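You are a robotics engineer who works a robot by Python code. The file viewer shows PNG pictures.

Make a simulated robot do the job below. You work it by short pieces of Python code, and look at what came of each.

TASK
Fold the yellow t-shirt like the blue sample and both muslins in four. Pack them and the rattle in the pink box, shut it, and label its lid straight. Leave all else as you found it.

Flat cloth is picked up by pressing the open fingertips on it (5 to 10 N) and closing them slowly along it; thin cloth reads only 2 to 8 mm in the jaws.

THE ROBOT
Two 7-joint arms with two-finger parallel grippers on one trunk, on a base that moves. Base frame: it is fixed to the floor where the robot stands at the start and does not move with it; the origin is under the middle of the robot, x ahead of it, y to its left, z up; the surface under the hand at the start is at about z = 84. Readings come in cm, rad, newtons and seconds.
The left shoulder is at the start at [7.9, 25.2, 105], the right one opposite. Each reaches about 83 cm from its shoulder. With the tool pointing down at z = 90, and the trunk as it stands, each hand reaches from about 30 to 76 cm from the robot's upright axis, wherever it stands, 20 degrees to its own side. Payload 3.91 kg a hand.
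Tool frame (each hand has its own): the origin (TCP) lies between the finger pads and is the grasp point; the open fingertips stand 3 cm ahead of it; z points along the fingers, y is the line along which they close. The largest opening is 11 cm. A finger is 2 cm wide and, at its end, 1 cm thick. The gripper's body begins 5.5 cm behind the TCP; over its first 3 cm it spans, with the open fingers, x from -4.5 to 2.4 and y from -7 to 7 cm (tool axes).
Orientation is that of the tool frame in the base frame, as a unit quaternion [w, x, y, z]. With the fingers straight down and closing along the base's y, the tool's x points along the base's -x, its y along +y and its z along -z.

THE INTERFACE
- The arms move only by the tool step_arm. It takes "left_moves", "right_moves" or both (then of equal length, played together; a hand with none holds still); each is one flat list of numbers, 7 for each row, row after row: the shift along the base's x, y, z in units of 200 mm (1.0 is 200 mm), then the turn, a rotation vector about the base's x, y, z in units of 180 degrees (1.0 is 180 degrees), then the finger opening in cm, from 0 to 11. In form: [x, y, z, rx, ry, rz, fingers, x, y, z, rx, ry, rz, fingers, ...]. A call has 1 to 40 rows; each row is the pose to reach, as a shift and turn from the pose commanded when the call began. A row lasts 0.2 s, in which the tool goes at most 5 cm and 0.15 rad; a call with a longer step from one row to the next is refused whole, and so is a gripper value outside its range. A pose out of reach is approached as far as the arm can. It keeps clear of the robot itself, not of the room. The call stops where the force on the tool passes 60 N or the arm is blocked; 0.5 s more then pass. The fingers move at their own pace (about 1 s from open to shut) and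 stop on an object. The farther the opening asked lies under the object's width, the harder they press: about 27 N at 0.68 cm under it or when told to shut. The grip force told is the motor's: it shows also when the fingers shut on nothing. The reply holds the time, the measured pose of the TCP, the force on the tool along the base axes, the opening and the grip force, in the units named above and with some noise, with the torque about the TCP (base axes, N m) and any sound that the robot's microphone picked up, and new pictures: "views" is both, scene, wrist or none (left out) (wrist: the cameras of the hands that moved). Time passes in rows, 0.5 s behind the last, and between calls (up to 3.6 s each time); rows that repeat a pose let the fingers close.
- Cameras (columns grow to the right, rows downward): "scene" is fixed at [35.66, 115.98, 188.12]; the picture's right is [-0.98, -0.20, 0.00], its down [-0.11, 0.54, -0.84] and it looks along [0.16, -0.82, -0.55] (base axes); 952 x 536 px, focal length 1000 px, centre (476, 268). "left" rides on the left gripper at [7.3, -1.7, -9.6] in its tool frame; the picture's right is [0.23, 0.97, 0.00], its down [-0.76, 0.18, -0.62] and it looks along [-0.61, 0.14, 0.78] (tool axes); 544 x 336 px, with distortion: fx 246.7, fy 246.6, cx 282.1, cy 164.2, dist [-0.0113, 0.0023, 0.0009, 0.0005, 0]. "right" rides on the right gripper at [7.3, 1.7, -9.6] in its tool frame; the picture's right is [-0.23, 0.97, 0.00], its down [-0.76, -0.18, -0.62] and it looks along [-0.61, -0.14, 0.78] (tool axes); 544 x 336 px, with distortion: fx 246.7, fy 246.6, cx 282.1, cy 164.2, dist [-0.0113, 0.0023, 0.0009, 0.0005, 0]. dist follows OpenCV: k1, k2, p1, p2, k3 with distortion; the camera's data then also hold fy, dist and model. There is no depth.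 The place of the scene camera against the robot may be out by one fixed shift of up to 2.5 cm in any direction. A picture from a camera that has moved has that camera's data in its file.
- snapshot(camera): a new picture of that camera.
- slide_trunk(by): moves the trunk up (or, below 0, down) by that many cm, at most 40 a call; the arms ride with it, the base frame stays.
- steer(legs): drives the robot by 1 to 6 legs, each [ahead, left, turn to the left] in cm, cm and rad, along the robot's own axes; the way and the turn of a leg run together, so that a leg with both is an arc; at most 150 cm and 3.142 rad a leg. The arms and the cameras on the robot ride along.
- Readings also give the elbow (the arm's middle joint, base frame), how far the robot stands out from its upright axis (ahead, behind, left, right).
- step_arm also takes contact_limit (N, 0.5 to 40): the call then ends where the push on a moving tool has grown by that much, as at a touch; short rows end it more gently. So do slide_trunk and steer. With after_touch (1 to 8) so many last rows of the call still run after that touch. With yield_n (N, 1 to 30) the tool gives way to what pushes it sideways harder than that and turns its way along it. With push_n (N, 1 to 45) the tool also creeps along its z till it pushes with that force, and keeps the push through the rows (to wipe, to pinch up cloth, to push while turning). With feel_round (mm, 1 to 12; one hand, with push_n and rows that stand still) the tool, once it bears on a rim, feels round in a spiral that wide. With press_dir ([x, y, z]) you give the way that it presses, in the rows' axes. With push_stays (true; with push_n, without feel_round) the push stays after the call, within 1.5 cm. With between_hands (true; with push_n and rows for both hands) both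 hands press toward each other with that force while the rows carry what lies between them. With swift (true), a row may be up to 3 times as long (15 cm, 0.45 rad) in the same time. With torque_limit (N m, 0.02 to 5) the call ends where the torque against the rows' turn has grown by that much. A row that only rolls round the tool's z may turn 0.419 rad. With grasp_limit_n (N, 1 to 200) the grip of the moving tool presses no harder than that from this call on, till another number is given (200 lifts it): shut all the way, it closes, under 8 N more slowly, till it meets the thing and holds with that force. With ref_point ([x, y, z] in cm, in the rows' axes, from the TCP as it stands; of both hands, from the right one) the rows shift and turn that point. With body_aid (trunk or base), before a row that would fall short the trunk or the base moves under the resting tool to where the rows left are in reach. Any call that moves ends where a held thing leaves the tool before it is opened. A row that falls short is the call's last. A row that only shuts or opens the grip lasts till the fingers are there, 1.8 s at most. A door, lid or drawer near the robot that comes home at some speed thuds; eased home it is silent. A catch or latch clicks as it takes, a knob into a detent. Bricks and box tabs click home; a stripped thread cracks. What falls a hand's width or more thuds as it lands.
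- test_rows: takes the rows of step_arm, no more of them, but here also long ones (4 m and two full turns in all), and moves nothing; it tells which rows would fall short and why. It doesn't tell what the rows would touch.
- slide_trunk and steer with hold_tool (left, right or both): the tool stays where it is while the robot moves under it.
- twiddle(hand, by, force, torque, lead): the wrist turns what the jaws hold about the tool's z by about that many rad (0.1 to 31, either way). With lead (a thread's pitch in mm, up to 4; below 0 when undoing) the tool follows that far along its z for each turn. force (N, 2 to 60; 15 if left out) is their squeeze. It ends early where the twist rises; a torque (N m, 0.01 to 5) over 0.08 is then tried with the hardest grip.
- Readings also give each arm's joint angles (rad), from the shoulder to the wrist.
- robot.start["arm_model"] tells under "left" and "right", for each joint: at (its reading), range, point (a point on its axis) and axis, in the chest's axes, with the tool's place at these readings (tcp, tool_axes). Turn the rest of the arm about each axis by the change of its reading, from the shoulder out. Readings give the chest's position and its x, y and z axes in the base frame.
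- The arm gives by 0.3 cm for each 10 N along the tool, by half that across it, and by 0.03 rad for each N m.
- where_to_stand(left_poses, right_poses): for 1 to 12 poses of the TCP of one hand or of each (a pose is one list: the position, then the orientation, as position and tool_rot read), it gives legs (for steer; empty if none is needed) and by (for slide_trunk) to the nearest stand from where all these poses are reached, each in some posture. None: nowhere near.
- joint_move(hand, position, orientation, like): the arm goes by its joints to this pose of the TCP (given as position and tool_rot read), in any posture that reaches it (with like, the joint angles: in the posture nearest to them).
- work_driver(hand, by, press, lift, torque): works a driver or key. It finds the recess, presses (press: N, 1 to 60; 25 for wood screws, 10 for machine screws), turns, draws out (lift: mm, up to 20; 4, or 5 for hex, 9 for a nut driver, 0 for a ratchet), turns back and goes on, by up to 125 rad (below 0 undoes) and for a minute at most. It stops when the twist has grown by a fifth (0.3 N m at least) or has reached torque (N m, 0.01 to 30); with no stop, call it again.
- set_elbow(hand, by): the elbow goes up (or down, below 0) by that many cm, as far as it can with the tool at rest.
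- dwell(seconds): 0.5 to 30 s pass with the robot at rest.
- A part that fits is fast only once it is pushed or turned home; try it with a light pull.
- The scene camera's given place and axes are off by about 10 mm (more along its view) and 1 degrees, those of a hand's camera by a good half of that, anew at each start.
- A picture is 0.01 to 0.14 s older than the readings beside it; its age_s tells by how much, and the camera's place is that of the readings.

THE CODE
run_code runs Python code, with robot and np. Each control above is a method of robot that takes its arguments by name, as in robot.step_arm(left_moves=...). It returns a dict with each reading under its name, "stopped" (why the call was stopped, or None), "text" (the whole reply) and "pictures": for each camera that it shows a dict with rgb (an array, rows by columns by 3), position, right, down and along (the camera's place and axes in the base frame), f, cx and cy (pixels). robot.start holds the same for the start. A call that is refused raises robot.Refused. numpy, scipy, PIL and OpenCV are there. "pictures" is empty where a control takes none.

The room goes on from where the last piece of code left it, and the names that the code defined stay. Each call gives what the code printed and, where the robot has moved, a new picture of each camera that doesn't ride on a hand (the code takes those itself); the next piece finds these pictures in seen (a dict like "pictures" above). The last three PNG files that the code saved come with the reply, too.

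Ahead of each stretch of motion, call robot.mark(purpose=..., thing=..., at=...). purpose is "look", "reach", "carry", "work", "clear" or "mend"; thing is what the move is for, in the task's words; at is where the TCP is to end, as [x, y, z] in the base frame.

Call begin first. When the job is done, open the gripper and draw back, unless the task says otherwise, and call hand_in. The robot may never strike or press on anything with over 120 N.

Request:
begin()

```text
The code runs in /workdir/runs/start0.
time_s: 0.0
left_position: [42.44, 6.76, 98.64]
left_tool_rot: [0.0, 0.002, 1.0, -0.002]
left_ft_force: [0.0, 0.0, 0.0]
left_wrist_torque: [0.0, 0.0, 0.0]
left_width: 11.0
left_grip_force: 0.1
left_joint angles: [2.4, 0.452, -1.463, 1.943, -1.276, 1.684, -1.627]
left_elbow: [37.98, 36.99, 113.21]
right_position: [57.05, -11.27, 103.51]
right_tool_rot: [0.005, -0.001, 1.0, 0.0]
right_ft_force: [0.0, 0.0, 0.0]
right_wrist_torque: [0.0, 0.0, 0.0]
right_width: 11.0
right_grip_force: 0.0
right_joint angles: [2.536, 0.379, -1.646, 1.346, -1.241, 1.714, -2.168]
right_elbow: [37.6, -34.69, 117.01]
trunk travel left (down, up): [-31.2, 20.2]
robot x, y, heading: [-0.16, -0.3, 0.001]
stands out: [62.0, 31.0, 43.0, 42.0]
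chest position: [6.2, 0.02, 106.11]
chest axes: [[0.8391, 0.0, -0.544], [0.0, 1.0, 0.0], [0.544, 0.0, 0.8391]]
at 0 s; pictures: scene
```

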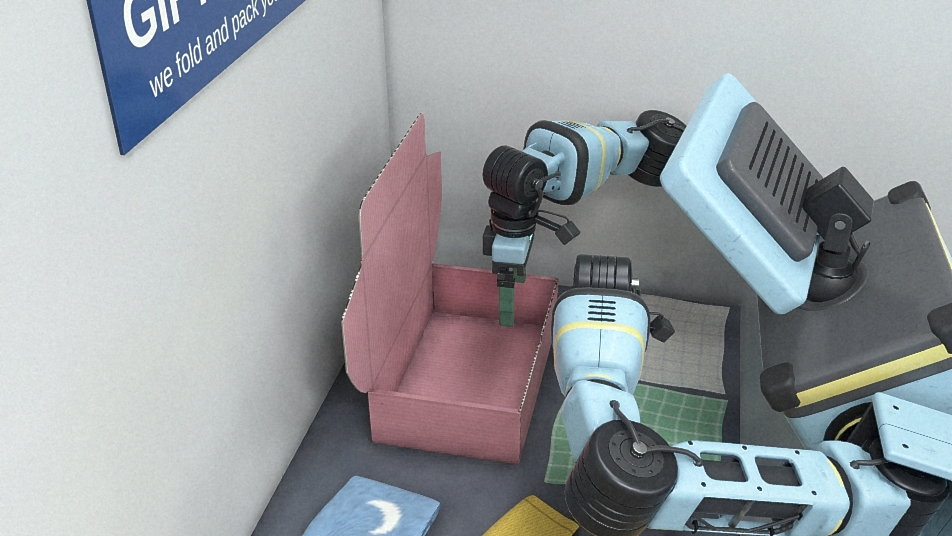

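```python
import numpy as np, cv2, json
from PIL import Image
print(robot.start.keys())
for k,v in robot.start.items():
    if k not in ('pictures','text'):
        print(k, v)
def save(p,name,scale=1):
    im=Image.fromarray(p['rgb'])
    if scale!=1: im=im.resize((int(im.width*scale),int(im.height*scale)),Image.LANCZOS)
    im.save(name)
P={}
for c in ['scene','left','right']:
    r=robot.snapshot(camera=c)
    print(r.keys())
    p=r['pictures'][c]
    P[c]=p
    print({k:v for k,v in p.items() if k!='rgb'})
    save(p,c+'.png',2)
```

```text
dict_keys(['stopped', 'text', 'time_s', 'left_position', 'left_tool_rot', 'left_ft_force', 'left_wrist_torque', 'left_width', 'left_grip_force', 'left_joint angles', 'left_elbow', 'right_position', 'right_tool_rot', 'right_ft_force', 'right_wrist_torque', 'right_width', 'right_grip_force', 'right_joint angles', 'right_elbow', 'trunk travel left (down, up)', 'robot x, y, heading', 'stands out', 'chest position', 'chest axes', 'pictures', 'arm_model'])
stopped None
time_s 0.0
left_position [42.44, 6.76, 98.64]
left_tool_rot [0.0, 0.002, 1.0, -0.002]
left_ft_force [0.0, 0.0, 0.0]
left_wrist_torque [0.0, 0.0, 0.0]
left_width 11.0
left_grip_force 0.1
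left_joint angles [2.4, 0.452, -1.463, 1.943, -1.276, 1.684, -1.627]
left_elbow [37.98, 36.99, 113.21]
right_position [57.05, -11.27, 103.51]
right_tool_rot [0.005, -0.001, 1.0, 0.0]
right_ft_force [0.0, 0.0, 0.0]
right_wrist_torque [0.0, 0.0, 0.0]
right_width 11.0
right_grip_force 0.0
right_joint angles [2.536, 0.379, -1.646, 1.346, -1.241, 1.714, -2.168]
right_elbow [37.6, -34.69, 117.01]
trunk travel left (down, up) [-31.2, 20.2]
robot x, y, heading [-0.16, -0.3, 0.001]
stands out [62.0, 31.0, 43.0, 42.0]
chest position [6.2, 0.02, 106.11]
chest axes [[0.8391, 0.0, -0.544], [0.0, 1.0, 0.0], [0.544, 0.0, 0.8391]]
arm_model {'left': {'at': [2.4, 0.45152, -1.46259, 1.94168, -1.27549, 1.68494, -1.62595], 'range': [[-1.15192, 2.96706], [-0.40143, 2.56563], [-2.56563, 2.56563], [0.03491, 2.51327], [-2.86234, 2.86234], [-2.00713, 2.00713], [-3.00197, 3.00197]], 'point': [[2.0, 18.2, 0.0], [2.0, 25.2, 0.0], [8.07, 29.56, 6.62], [22.87, 37.04, 23.26], [24.59, 27.54, 26.78], [24.14, 6.82, 29.4], [27.13, 6.8, 24.79]], 'axis': [[0.0, -1.0, 0.0], [-0.7374, 0.0, 0.6755], [-0.6078, -0.4364, -0.6635], [0.7649, -0.0972, -0.6367], [0.0214, 0.9918, -0.1257], [0.8385, 0.0506, 0.5426], [-0.5434, 0.0033, 0.8395]], 'slides': [False, False, False, False, False, False, False], 'tcp': [34.46, 6.75, 13.45], 'tool_axes': [[-0.8395, 0.0045, -0.5434], [0.0056, 1.0, -0.0004], [0.5434, -0.0033, -0.8395]]}, 'right': {'at': [2.53596, 0.37926, -1.64585, 1.3453, -1.24163, 1.71391, -2.16752], 'range': [[-1.15192, 2.96706], [-0.40143, 2.56563], [-2.56563, 2.56563], [0.03491, 2.51327], [-2.86234, 2.86234], [-2.00713, 2.00713], [-3.00197, 3.00197]], 'point': [[2.0, -18.2, 0.0], [2.0, -25.2, 0.0], [7.28, -28.9, 7.63], [20.41, -34.74, 26.2], [25.54, -28.39, 32.44], [33.55, -11.26, 41.32], [36.59, -11.26, 36.73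]], 'axis': [[0.0, -1.0, 0.0], [0.8222, 0.0, -0.5692], [0.5288, -0.3703, 0.7637], [-0.804, 0.0697, 0.5905], [0.3833, 0.82, 0.4251], [-0.69, 0.5601, -0.4584], [0.553, -0.0005, -0.8332]], 'slides': [False, False, False, False, False, False, False], 'tcp': [44.06, -11.27, 25.49], 'tool_axes': [[-0.8332, -0.0022, -0.553], [-0.0015, 1.0, -0.0017], [0.553, -0.0005, -0.8332]]}}
dict_keys(['stopped', 'text', 'taken', 'pictures'])
{'position': array([ 35.66, 115.98, 188.12]), 'right': array([-0.9808, -0.1951,  0.    ]), 'down': array([-0.1071,  0.5383, -0.8359]), 'along': array([ 0.1631, -0.8199, -0.5488]), 'f': 1000.2, 'cx': 476.0, 'cy': 268.0, 'age_s': 0.113}
dict_keys(['stopped', 'text', 'taken', 'pictures'])
{'position': array([ 35.23,   5.07, 108.29]), 'right': array([-0.2236,  0.9747, -0.0044]), 'down': array([0.762 , 0.1776, 0.6227]), 'along': array([ 0.6077,  0.1358, -0.7825]), 'f': 246.7, 'cx': 282.1, 'cy': 164.2, 'fy': 246.6, 'dist': array([-0.0113,  0.0023,  0.0009,  0.0005,  0.    ]), 'model': 'radial', 'age_s': 0.129}
dict_keys(['stopped', 'text', 'taken', 'pictures'])
{'position': array([ 49.63,  -9.55, 113.07]), 'right': array([2.242e-01, 9.745e-01, 8.000e-04]), 'down': array([ 0.7546, -0.1741,  0.6327]), 'along': array([ 0.6167, -0.1412, -0.7744]), 'f': 246.7, 'cx': 282.1, 'cy': 164.2, 'fy': 246.6, 'dist': array([-0.0113,  0.0023,  0.0009,  0.0005,  0.    ]), 'model': 'radial', 'age_s': 0.132}
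at 0 s; pictures: scene.png, left.png, right.png
```

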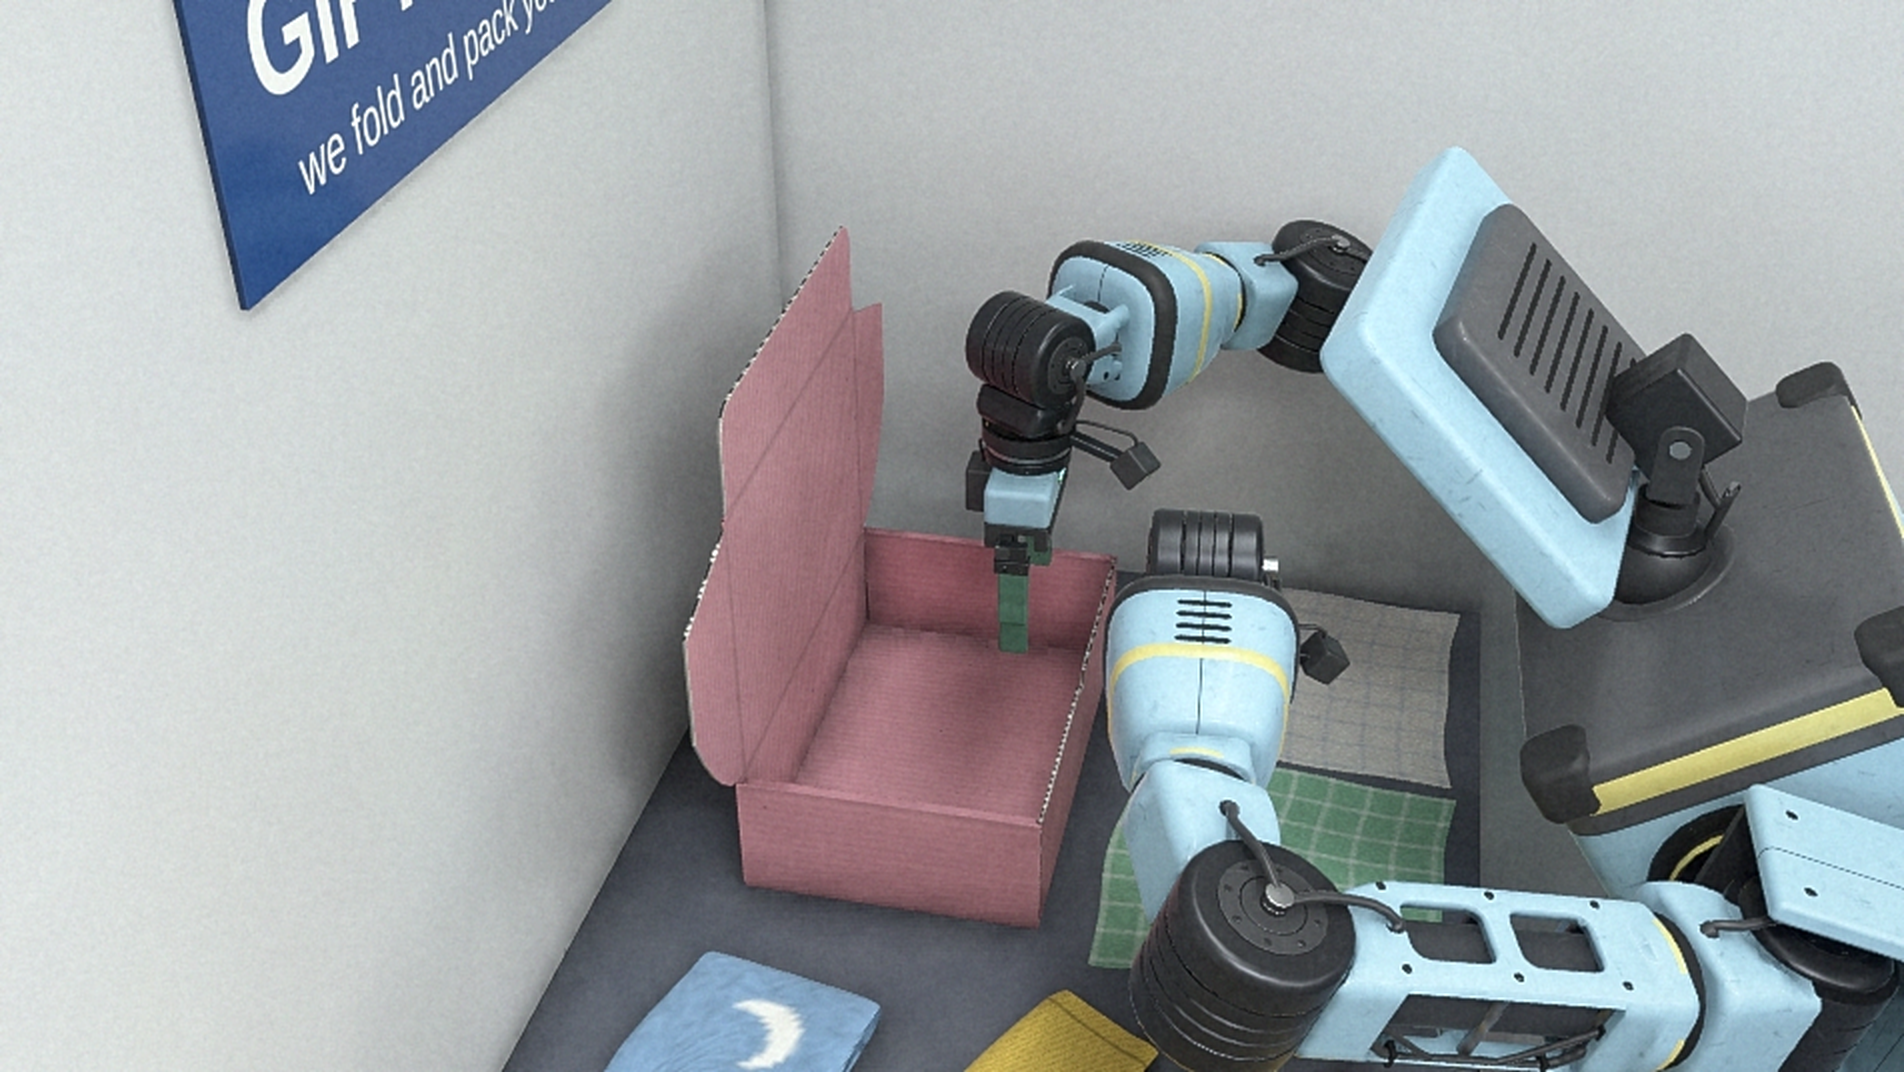

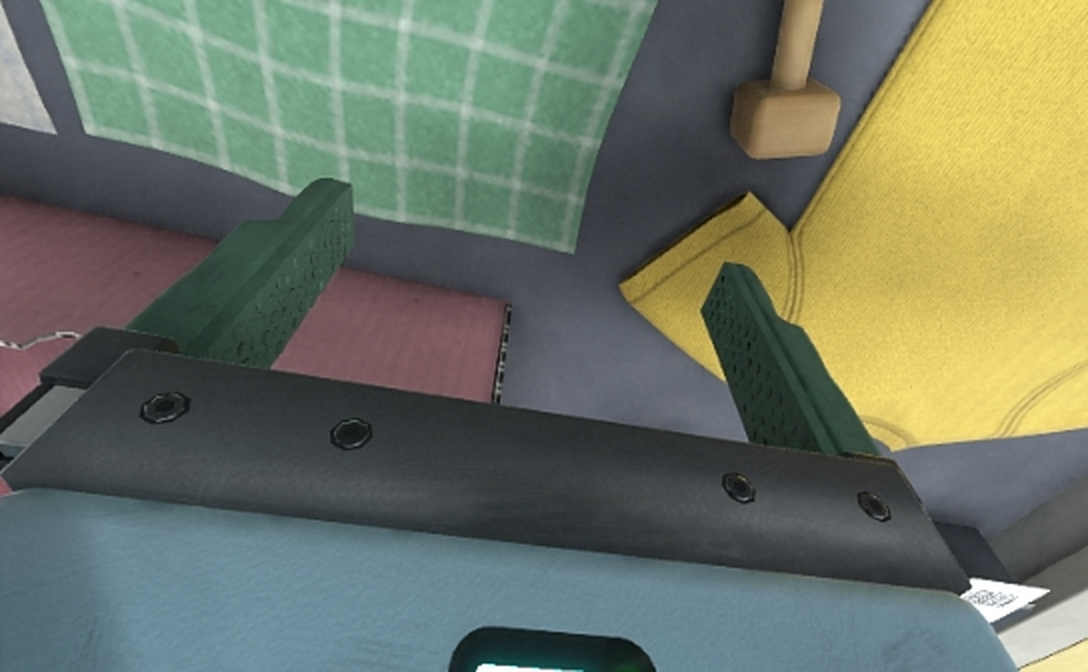

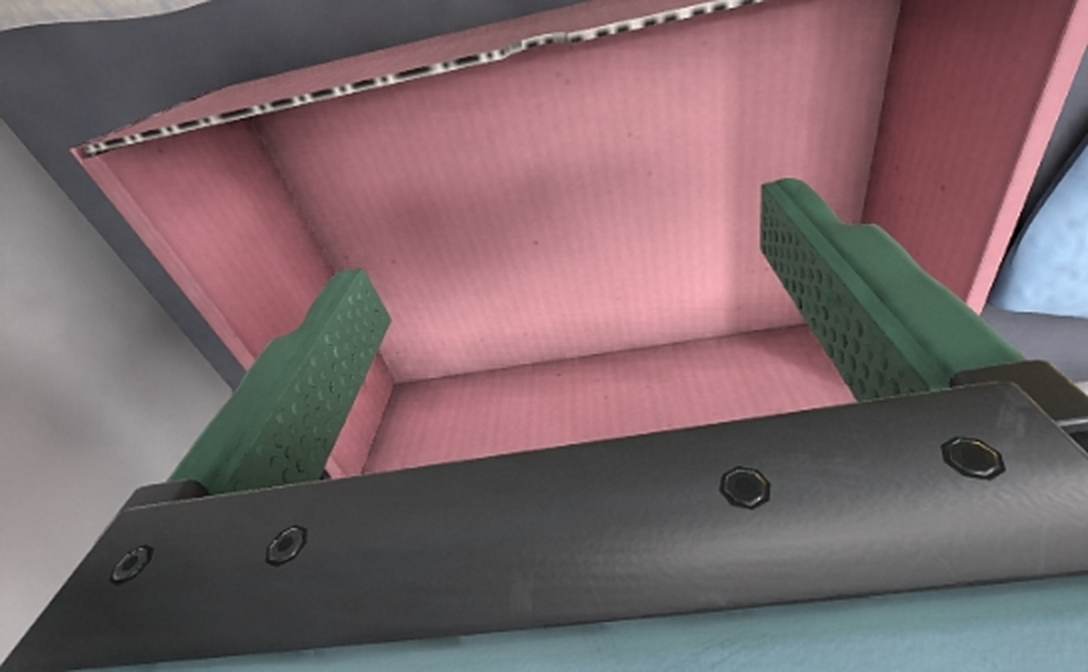

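```python
from scipy.spatial.transform import Rotation as Rot
def camR(p): return np.array([p['right'],p['down'],p['along']],float)
def Kof(p): return np.array([[p['f'],0,p['cx']],[0,p.get('fy',p['f']),p['cy']],[0,0,1.]])
def ray(p,u,v):
    if 'dist' in p:
        xy=cv2.undistortPoints(np.array([[[u,v]]],float),Kof(p),np.array(p['dist'],float))[0,0]
    else:
        xy=[(u-p['cx'])/p['f'],(v-p['cy'])/p['f']]
    d=camR(p).T@np.array([xy[0],xy[1],1.]); return d/np.linalg.norm(d)
def onz(p,u,v,z=84.):
    d=ray(p,u,v); o=np.array(p['position'],float); return o+d*(z-o[2])/d[2]
def proj(p,X):
    X=np.atleast_2d(np.array(X,float)); c=(X-np.array(p['position']))@camR(p).T
    x=c[:,0]/c[:,2]; y=c[:,1]/c[:,2]
    if 'dist' in p:
        k1,k2,p1,p2,k3=p['dist']; r2=x*x+y*y; f=1+k1*r2+k2*r2**2
        x,y=x*f+2*p1*x*y+p2*(r2+2*x*x), y*f+p1*(r2+2*y*y)+2*p2*x*y
    uv=np.stack([p['f']*x+p['cx'],p.get('fy',p['f'])*y+p['cy']],1)
    uv[c[:,2]<=0.1]=-1e4
    return uv
def tri(obs):
    A=np.zeros((3,3));b=np.zeros(3)
    for p,u,v in obs:
        d=ray(p,u,v);M=np.eye(3)-np.outer(d,d);A+=M;b+=M@np.array(p['position'])
    X=np.linalg.solve(A,b)
    return X,[np.round(proj(p,X)[0]-[u,v],1) for p,u,v in obs]
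def ortho(p,name=None,xr=(10,95),yr=(-50,70),z=84.,s=10,grid=5):
    # picture: up=+x, left=+y
    H=int((xr[1]-xr[0])*s);W=int((yr[1]-yr[0])*s)
    xs=xr[1]-(np.arange(H)+.5)/s; ys=yr[1]-(np.arange(W)+.5)/s
    Xg,Yg=np.meshgrid(xs,ys,indexing='ij')
    uv=proj(p,np.stack([Xg.ravel(),Yg.ravel(),np.full(Xg.size,z)],1)).reshape(H,W,2).astype(np.float32)
    im=cv2.remap(np.ascontiguousarray(p['rgb']),uv[...,0],uv[...,1],cv2.INTER_CUBIC)
    if grid:
        ov=im.copy()
        for x in np.arange(np.ceil(xr[0]/grid)*grid,xr[1]+.01,grid):
            r=int((xr[1]-x)*s); cv2.line(ov,(0,r),(W,r),(255,255,255),1)
        for y in np.arange(np.ceil(yr[0]/grid)*grid,yr[1]+.01,grid):
            c=int((yr[1]-y)*s); cv2.line(ov,(c,0),(c,H),(255,255,255),1)
        im=cv2.addWeighted(im,.75,ov,.25,0)
        for x in np.arange(np.ceil(xr[0]/grid)*grid,xr[1]+.01,grid):
            r=int((xr[1]-x)*s); cv2.putText(im,'%g'%x,(2,r-2),0,.45,(255,60,60),1,cv2.LINE_AA)
        for y in np.arange(np.ceil(yr[0]/grid)*grid,yr[1]+.01,grid):
            c=int((yr[1]-y)*s); cv2.putText(im,'%g'%y,(c+2,H-4),0,.45,(255,60,60),1,cv2.LINE_AA)
    if name: Image.fromarray(im).save(name)
    return im
P0=dict(P)
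ortho(P['scene'],'o1.png');ortho(P['left'],'o2.png');ortho(P['right'],'o3.png');
```

```text
at 0 s; pictures: o1.png, o2.png, o3.png
```

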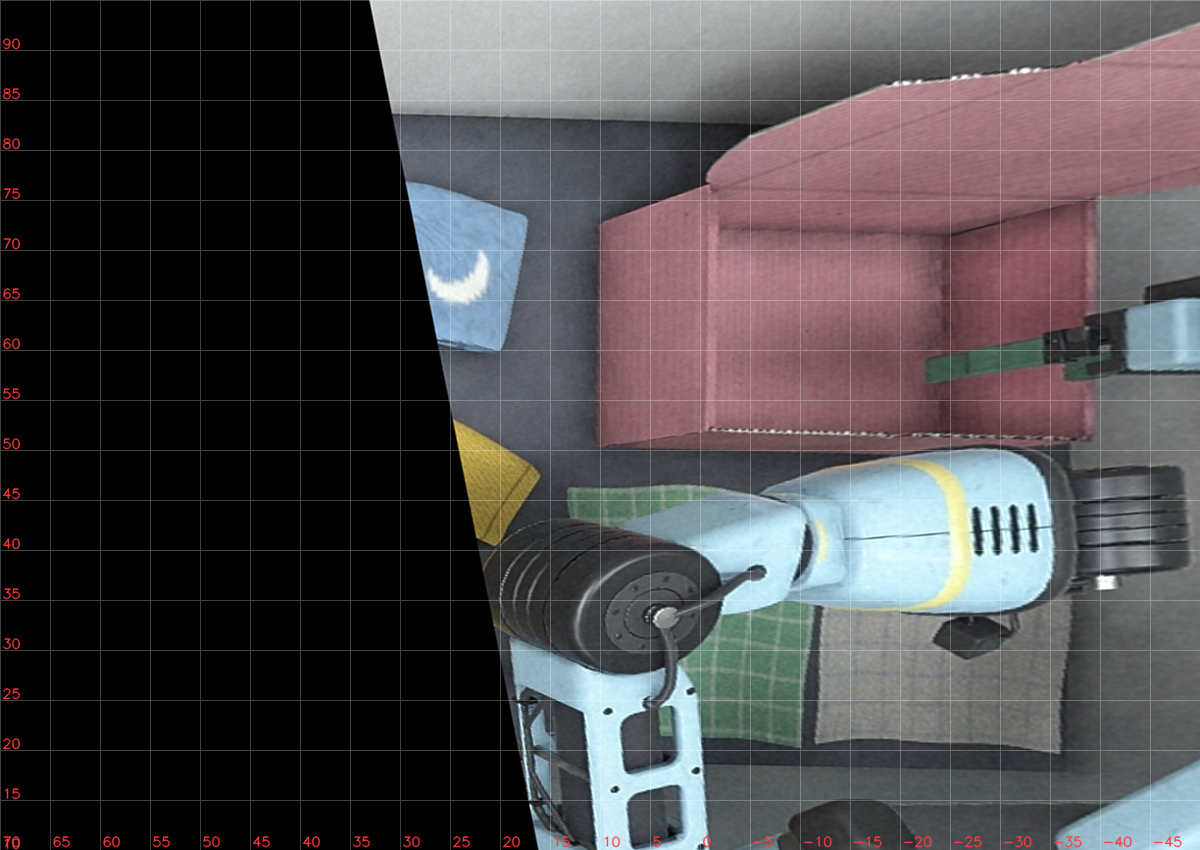

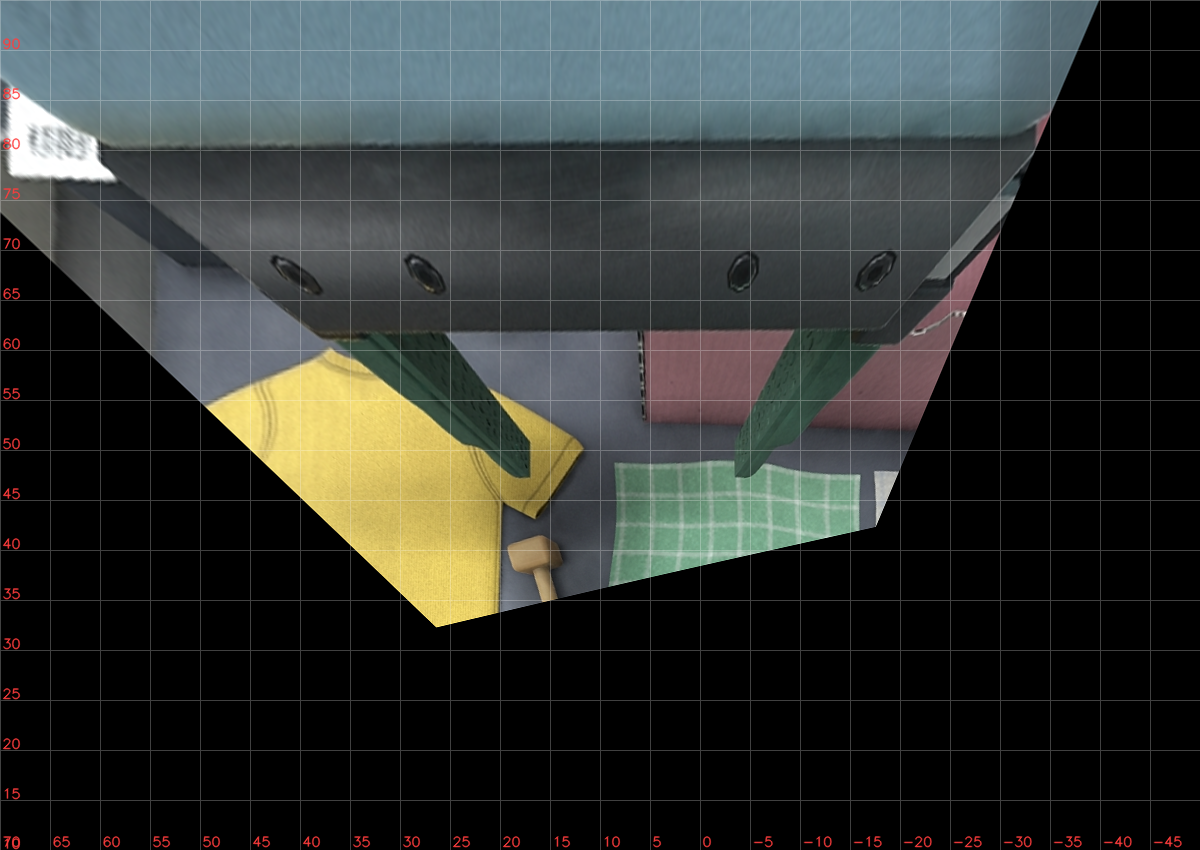

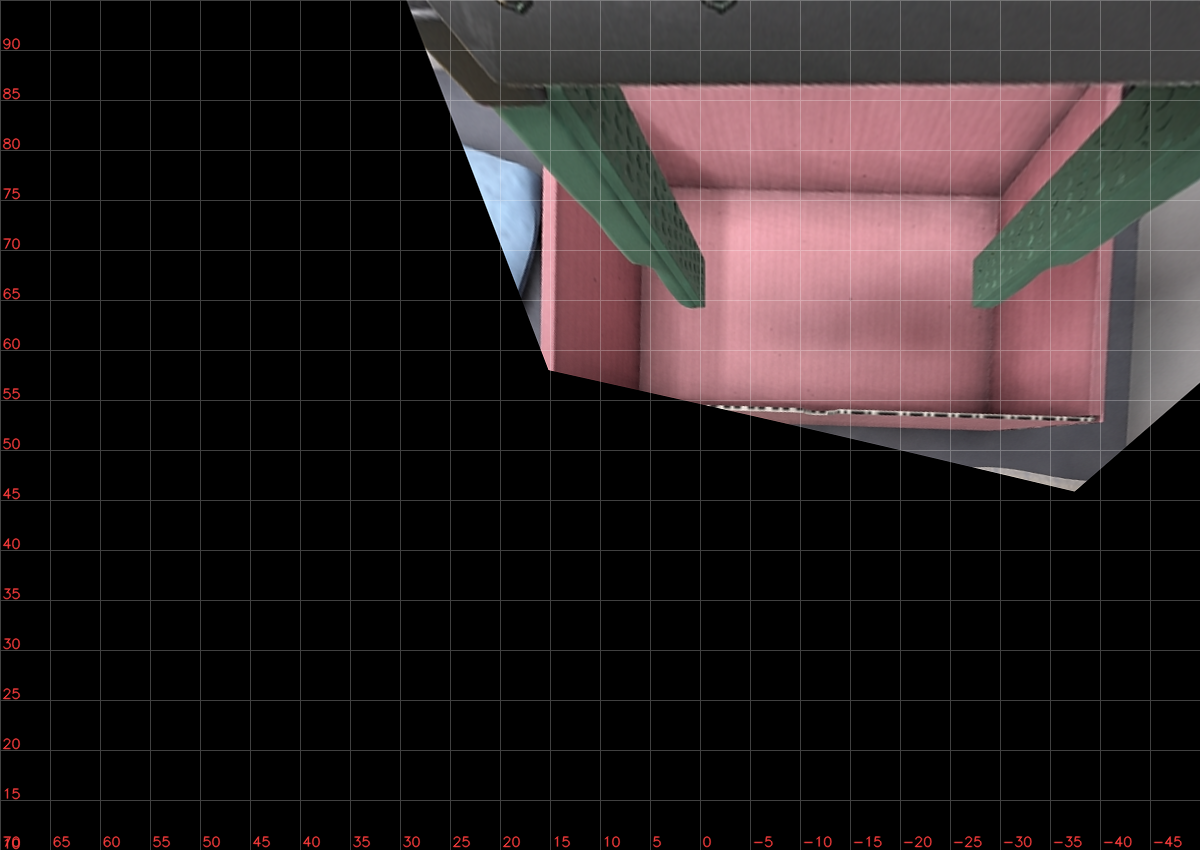

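```python
def q2R(q): return Rot.from_quat([q[1],q[2],q[3],q[0]])
def R2q(R):
    q=R.as_quat(); return [float(q[3]),float(q[0]),float(q[1]),float(q[2])]
DOWN=q2R([0,0,1,0])
def ori(yaw=0,pitch=0,roll=0):
    # yaw about base z (deg); pitch>0: fingers point forward (+x of the yawed frame); roll>0: fingers point to +y of the yawed frame
    return Rot.from_euler('z',yaw,degrees=True)*Rot.from_euler('x',roll,degrees=True)*Rot.from_euler('y',-pitch,degrees=True)*DOWN
S={'last':robot.start}
CMD={h:dict(p=np.array(robot.start[h+'_position'],float),R=q2R(robot.start[h+'_tool_rot']),g=11.) for h in('left','right')}
def sync(r=None,hands=('left','right')):
    r=r or S['last']
    for h in hands:
        CMD[h]['p']=np.array(r[h+'_position'],float);CMD[h]['R']=q2R(r[h+'_tool_rot'])
def brief(r,hands=('left','right')):
    S['last']=r
    print('t',r.get('time_s'),'stopped:',r['stopped'])
    for h in hands:
        if h+'_position' in r:
            R=q2R(r[h+'_tool_rot'])
            print(' ',h,'p',r[h+'_position'],'z',np.round(R.apply([0,0,1]),2),'y',np.round(R.apply([0,1,0]),2),'F',r[h+'_ft_force'],'w',r[h+'_width'],'gf',r[h+'_grip_force'],'elb',r[h+'_elbow'])
    known=('time_s','left_','right_','trunk travel','robot x','stands out','chest ')
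    for l in r['text'].split('\n'):
        if l.strip() and not l.startswith(known): print('  >',l)
from scipy.interpolate import PchipInterpolator
def plan(h,wps,vs=4.0,vr=0.13,ease=True,smooth=True):
    """wps: list of (p,R,g) (None keeps). returns dense param + functions"""
    c=CMD[h];ps=[c['p']];Rs=[c['R']];gs=[c['g']]
    for w in wps:
        w=list(w)+[None]*(3-len(w))
        ps.append(np.array(w[0],float) if w[0] is not None else ps[-1]);Rs.append(w[1] if w[1] is not None else Rs[-1]);gs.append(w[2] if w[2] is not None else gs[-1])
    d=[max(np.linalg.norm(ps[i+1]-ps[i])/vs,(Rs[i+1]*Rs[i].inv()).magnitude()/vr,1e-3) for i in range(len(ps)-1)]
    return ps,Rs,gs,d
def rows_for(plans,ease=True,smooth=True,hold=0,vs=4.0,vr=0.13):
    hs=list(plans)
    nseg=[len(plans[h][3]) for h in hs]
    if len(set(nseg))==1:
        d=np.max([plans[h][3] for h in hs],0); D={h:d for h in hs}
    else:
        T=max(sum(plans[h][3]) for h in hs); D={h:np.array(plans[h][3])*T/sum(plans[h][3]) for h in hs}
    T=sum(D[hs[0]]); n=max(1,int(np.ceil(T)))+(1 if ease and T>1.5 else 0)
    while True:
        u=np.arange(1,n+1)/n
        if ease and n>=4:
            w=np.ones(n);w[0]=w[-1]=0.5; u=np.cumsum(w)/w.sum()
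        out={};ok=True
        for h in hs:
            ps,Rs,gs,_=plans[h]; t=np.concatenate([[0],np.cumsum(D[h])]);t/=t[-1]
            if smooth and len(ps)>2: pp=PchipInterpolator(t,np.array(ps))(u)
            else: pp=np.stack([np.interp(u,t,np.array(ps)[:,k]) for k in range(3)],1)
            L=[];pp0=ps[0];R0=Rs[0]
            for ui,pi in zip(u,pp):
                i=min(np.searchsorted(t,ui,side='left')-1,len(t)-2);i=max(i,0);f=(ui-t[i])/(t[i+1]-t[i])
                R=Rot.from_rotvec((Rs[i+1]*Rs[i].inv()).as_rotvec()*f)*Rs[i]
                g=gs[i]+(gs[i+1]-gs[i])*f
                if np.linalg.norm(pi-pp0)>4.9 or (R*R0.inv()).magnitude()>0.147: ok=False
                pp0=pi;R0=R;L.append((pi,R,g))
            out[h]=L+[L[-1]]*hold
        if ok: return out
        n+=1
def flat(h,L):
    c=CMD[h];o=[]
    for p,R,g in L:
        o+=list((p-c['p'])/20.)+list((R*c['R'].inv()).as_rotvec()/np.pi)+[float(np.clip(g,0,11))]
    return [float(x) for x in o]
def run_rows(rows,quiet=False,**kw):
    n=len(next(iter(rows.values())));i=0
    while i<n:
        j=min(n,i+40)
        if n-i>40 and n-i<48: j=i+(n-i)//2
        a={h+'_moves':flat(h,L[i:j]) for h,L in rows.items()}
        k=dict(kw)
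        if j<n: k.pop('views',None)
        r=robot.step_arm(**a,**k);S['last']=r
        for h,L in rows.items():
            CMD[h]['p'],CMD[h]['R'],CMD[h]['g']=L[j-1]
        if r['stopped']:
            sync(r,list(rows));break
        i=j
    if not quiet: brief(r,list(rows))
    for h in rows:
        e=np.linalg.norm(np.array(r[h+'_position'])-CMD[h]['p'])
        if e>0.6 and not quiet: print('  !! off',h,np.round(np.array(r[h+'_position'])-CMD[h]['p'],2))
    return r
def move(left=None,right=None,vs=4.0,vr=0.13,ease=True,smooth=True,hold=0,test=False,**kw):
    plans={h:plan(h,w,vs,vr) for h,w in(('left',left),('right',right)) if w}
    rows=rows_for(plans,ease,smooth,hold)
    if test:
        n=len(next(iter(rows.values())))
        idx=np.unique(np.round(np.linspace(0,n-1,min(n,40))).astype(int))
        r=robot.test_rows(**{h+'_moves':flat(h,[L[i] for i in idx]) for h,L in rows.items()})
        print(n,'rows:',r['text']);return r
    return run_rows(rows,**kw)
def snap(c,name=None,scale=2):
    p=robot.snapshot(camera=c)['pictures'][c]
    if name: save(p,name,scale)
    return p
for tgt in [((35,33,115),ori(0,-15)),((38,35,118),ori(0,-20)),((30,35,112),ori(0,0)),((45,35,118),ori(0,-25))]:
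    move(left=[tgt],test=True)
```

```text
9 rows: left hand would fall short: row 8, 9 (row 8: joint 1, 6 at its end (1 is at the shoulder); short by 2.8 cm and 0.017 rad; another posture of the arm reaches the last pose; with body_aid the robot looks for a place from which the rows are in reach)
10 rows: left hand would fall short: row 8, 9, 10 (row 8: joint 1, 6 at its end (1 is at the shoulder); short by 2.8 cm and 0.035 rad; another posture of the arm reaches the last pose; with body_aid the robot looks for a place from which the rows are in reach)
10 rows: left hand would fall short: row 9, 10 (row 9: joint 1, 6 at its end (1 is at the shoulder); short by 1.1 cm and 0.0 rad; another posture of the arm reaches the last pose; with body_aid the robot looks for a place from which the rows are in reach)
10 rows: left hand would fall short: row 8, 9, 10 (row 8: joint 1, 6 at its end (1 is at the shoulder); short by 2.9 cm and 0.035 rad; the last pose is in reach with the trunk moved by 5.0 cm; with body_aid the robot looks for a place from which the rows are in reach)
at 0 s; pictures: scene
```

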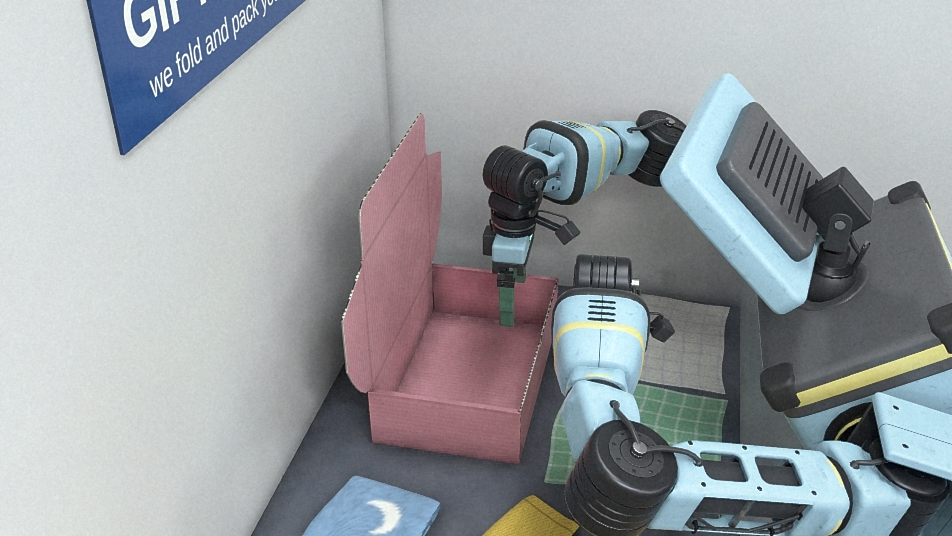

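```python
def pose(p,R): return [float(x) for x in p]+R2q(R)
r=robot.where_to_stand(left_poses=[pose((25,50,87),ori()),pose((55,55,87),ori()),pose((25,42,100),ori()),pose((58,42,100),ori())],right_poses=[pose((25,20,87),ori()),pose((55,15,87),ori()),pose((25,28,100),ori()),pose((58,28,100),ori())])
print(r)
r=robot.where_to_stand(left_poses=[pose((25,5,87),ori()),pose((48,8,87),ori())],right_poses=[pose((24,-15,87),ori()),pose((48,-15,87),ori())])
print(r)
im=Image.fromarray(P0['scene']['rgb']).crop((320,90,760,536)).resize((1320,1338),Image.LANCZOS);im.save('c.png')
```

```text
{'stopped': None, 'text': 'legs: [[0.0, 22.5, 0.0], [0.0, 0.0, 0.262]]\nby: 10.0', 'legs': [[0.0, 22.5, 0.0], [0.0, 0.0, 0.262]], 'by': 10.0, 'pictures': {}}
{'stopped': None, 'text': 'legs: [[-7.5, 0.0, 0.0]]\nby: 0.0', 'legs': [[-7.5, 0.0, 0.0]], 'by': 0.0, 'pictures': {}}
at 0 s; pictures: scene, c.png
```

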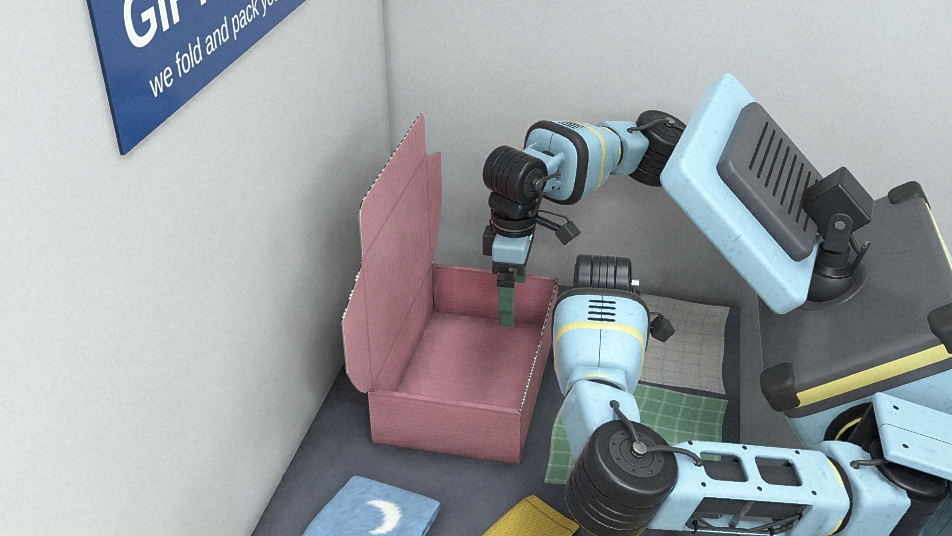

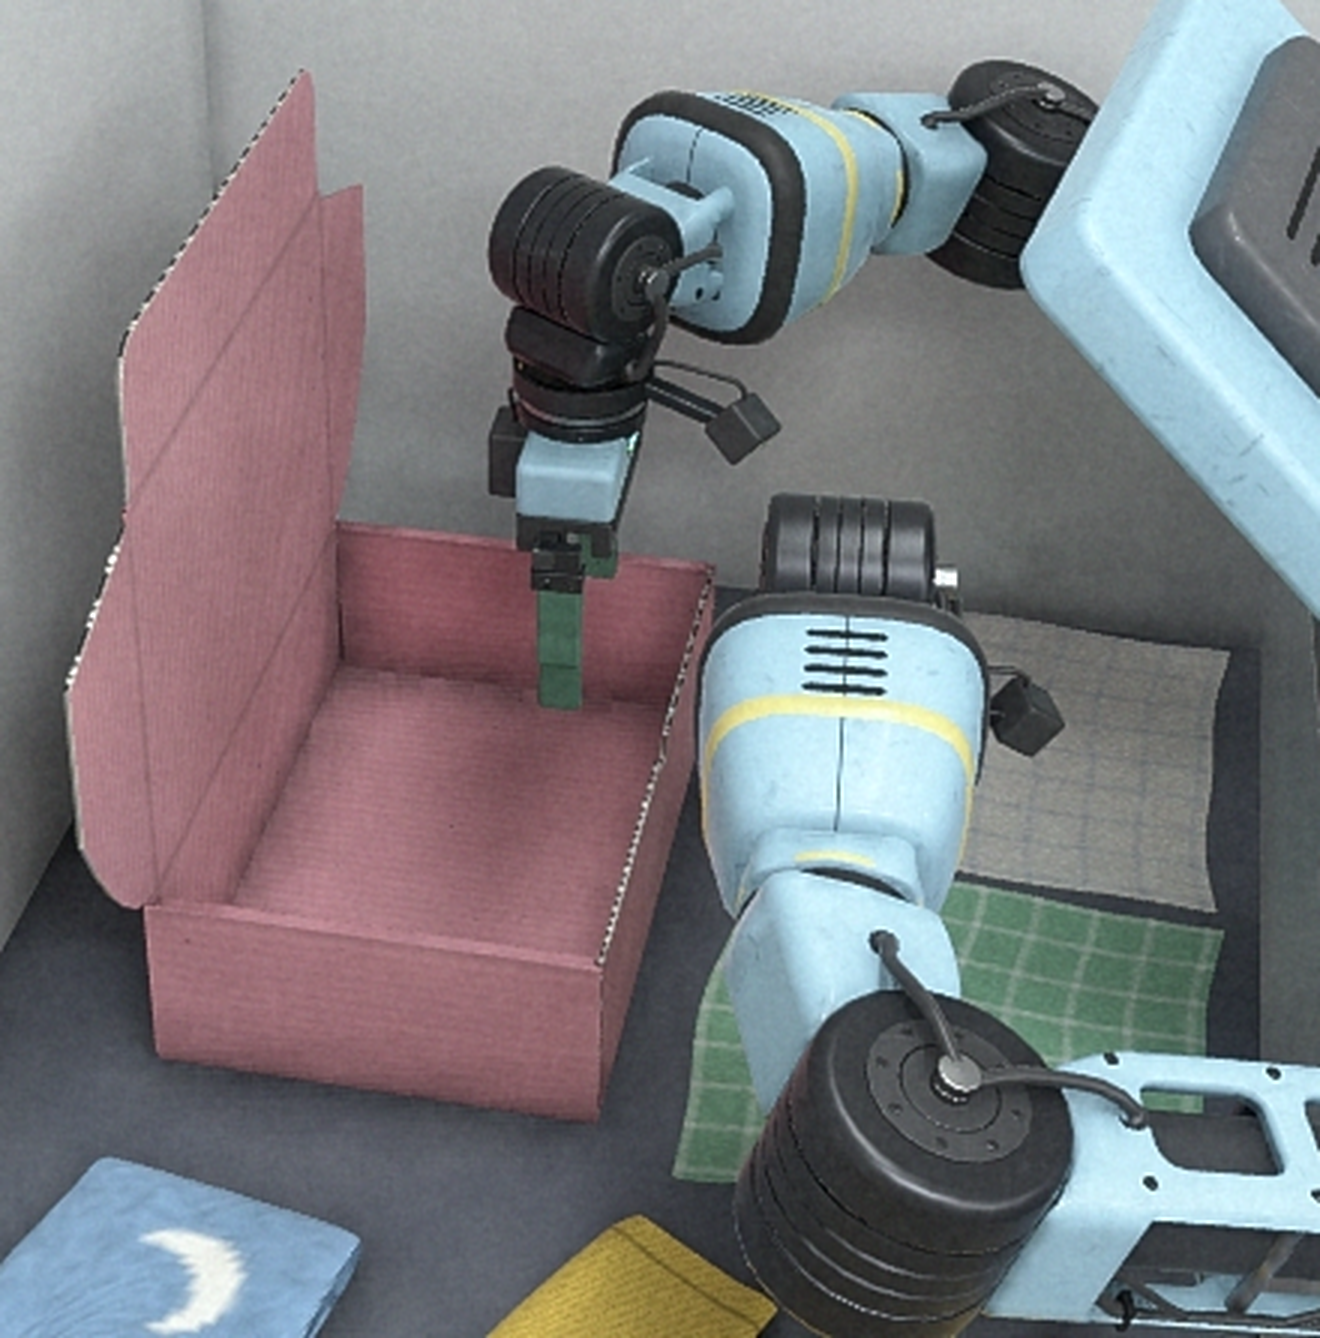

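```python
robot.mark(purpose="reach",thing="yellow t-shirt",at=[31,40,111])
r=robot.slide_trunk(by=13);brief(r);print(r['chest position'],r['chest axes'],r['trunk travel left (down, up)'],r['stands out']);sync(r)
P1={c:snap(c) for c in('scene','left','right')}
r=robot.steer(legs=[[-11,33,0]]);brief(r);print(r['robot x, y, heading']);sync(r)
P2={c:snap(c) for c in('scene','left','right')}
save(P2['left'],'l.png',2);save(P2['right'],'r.png',2);save(P1['left'],'l1.png',2)
```

```text
t 2.2 stopped: None
  left p [42.51, 6.75, 111.52] z [-0.   -0.01 -1.  ] y [ 0.    1.   -0.01] F [0.0, -0.8, 0.1] w 11.0 gf 0.0 elb [36.83, 35.3, 120.01]
  right p [57.12, -11.28, 116.42] z [ 0.01 -0.   -1.  ] y [-0.  1. -0.] F [-0.4, 0.2, 0.2] w 11.0 gf 0.0 elb [36.81, -32.61, 125.77]
[3.23, -0.0, 119.19] [[0.9294, 0.0, -0.3691], [0.0, 1.0, 0.0], [0.3691, 0.0, 0.9294]] [-44.2, 7.2] [62.0, 28.0, 42.0, 40.0]
t 5.6 stopped: None
  left p [31.23, 40.3, 111.64] z [ 0.   -0.01 -1.  ] y [ 0.01  1.   -0.01] F [-0.3, 0.1, 0.0] w 11.0 gf 0.0 elb [25.8, 68.81, 120.1]
  right p [45.74, 22.21, 116.54] z [ 0.01 -0.   -1.  ] y [ 0.  1. -0.] F [-0.2, 0.0, 0.0] w 11.0 gf 0.1 elb [25.4, 0.91, 125.8]
[-10.99, 33.23, -0.007]
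at 6 s; pictures: scene, l.png, r.png, l1.png
```

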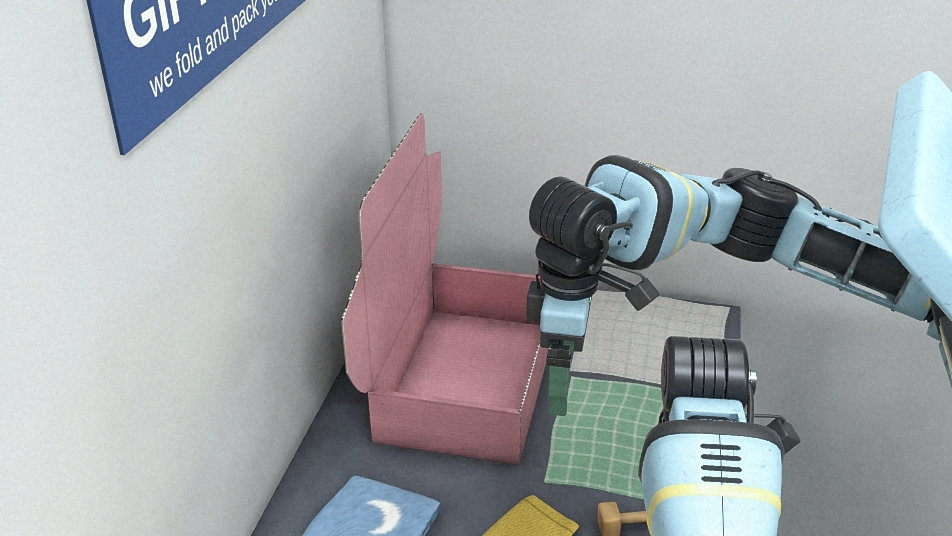

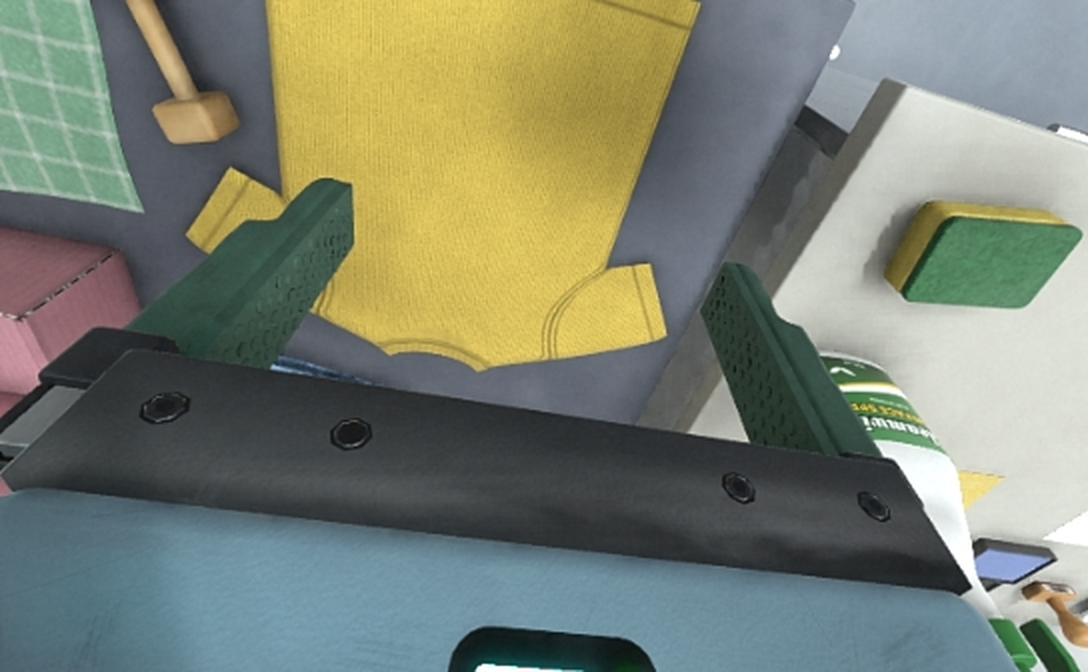

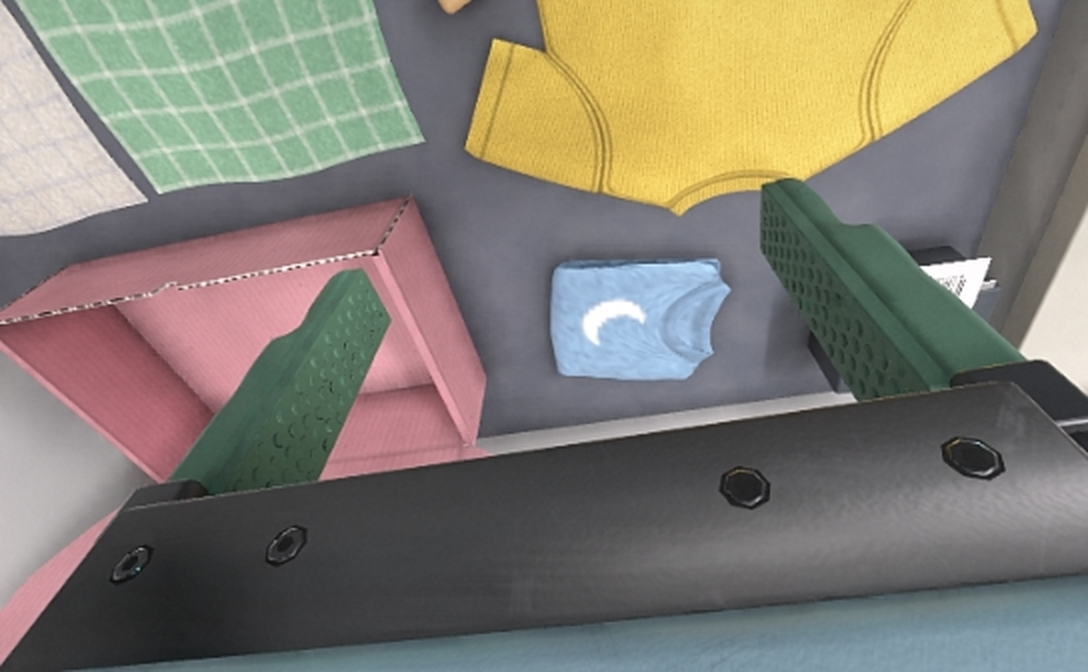

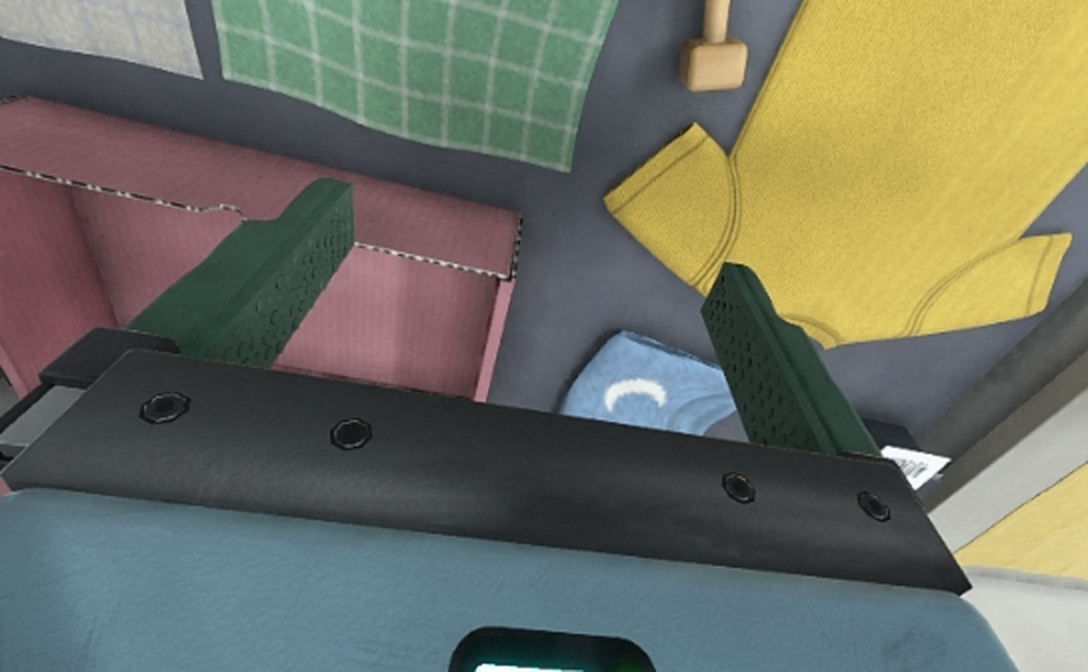

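```python
ortho(P2['left'],'o1.png',xr=(15,90),yr=(0,85),s=14);ortho(P2['right'],'o2.png',xr=(35,95),yr=(-20,65),s=14);ortho(P1['left'],'o3.png',xr=(30,90),yr=(-25,65),s=14);
```

```text
at 6 s; pictures: o1.png, o2.png, o3.png
```

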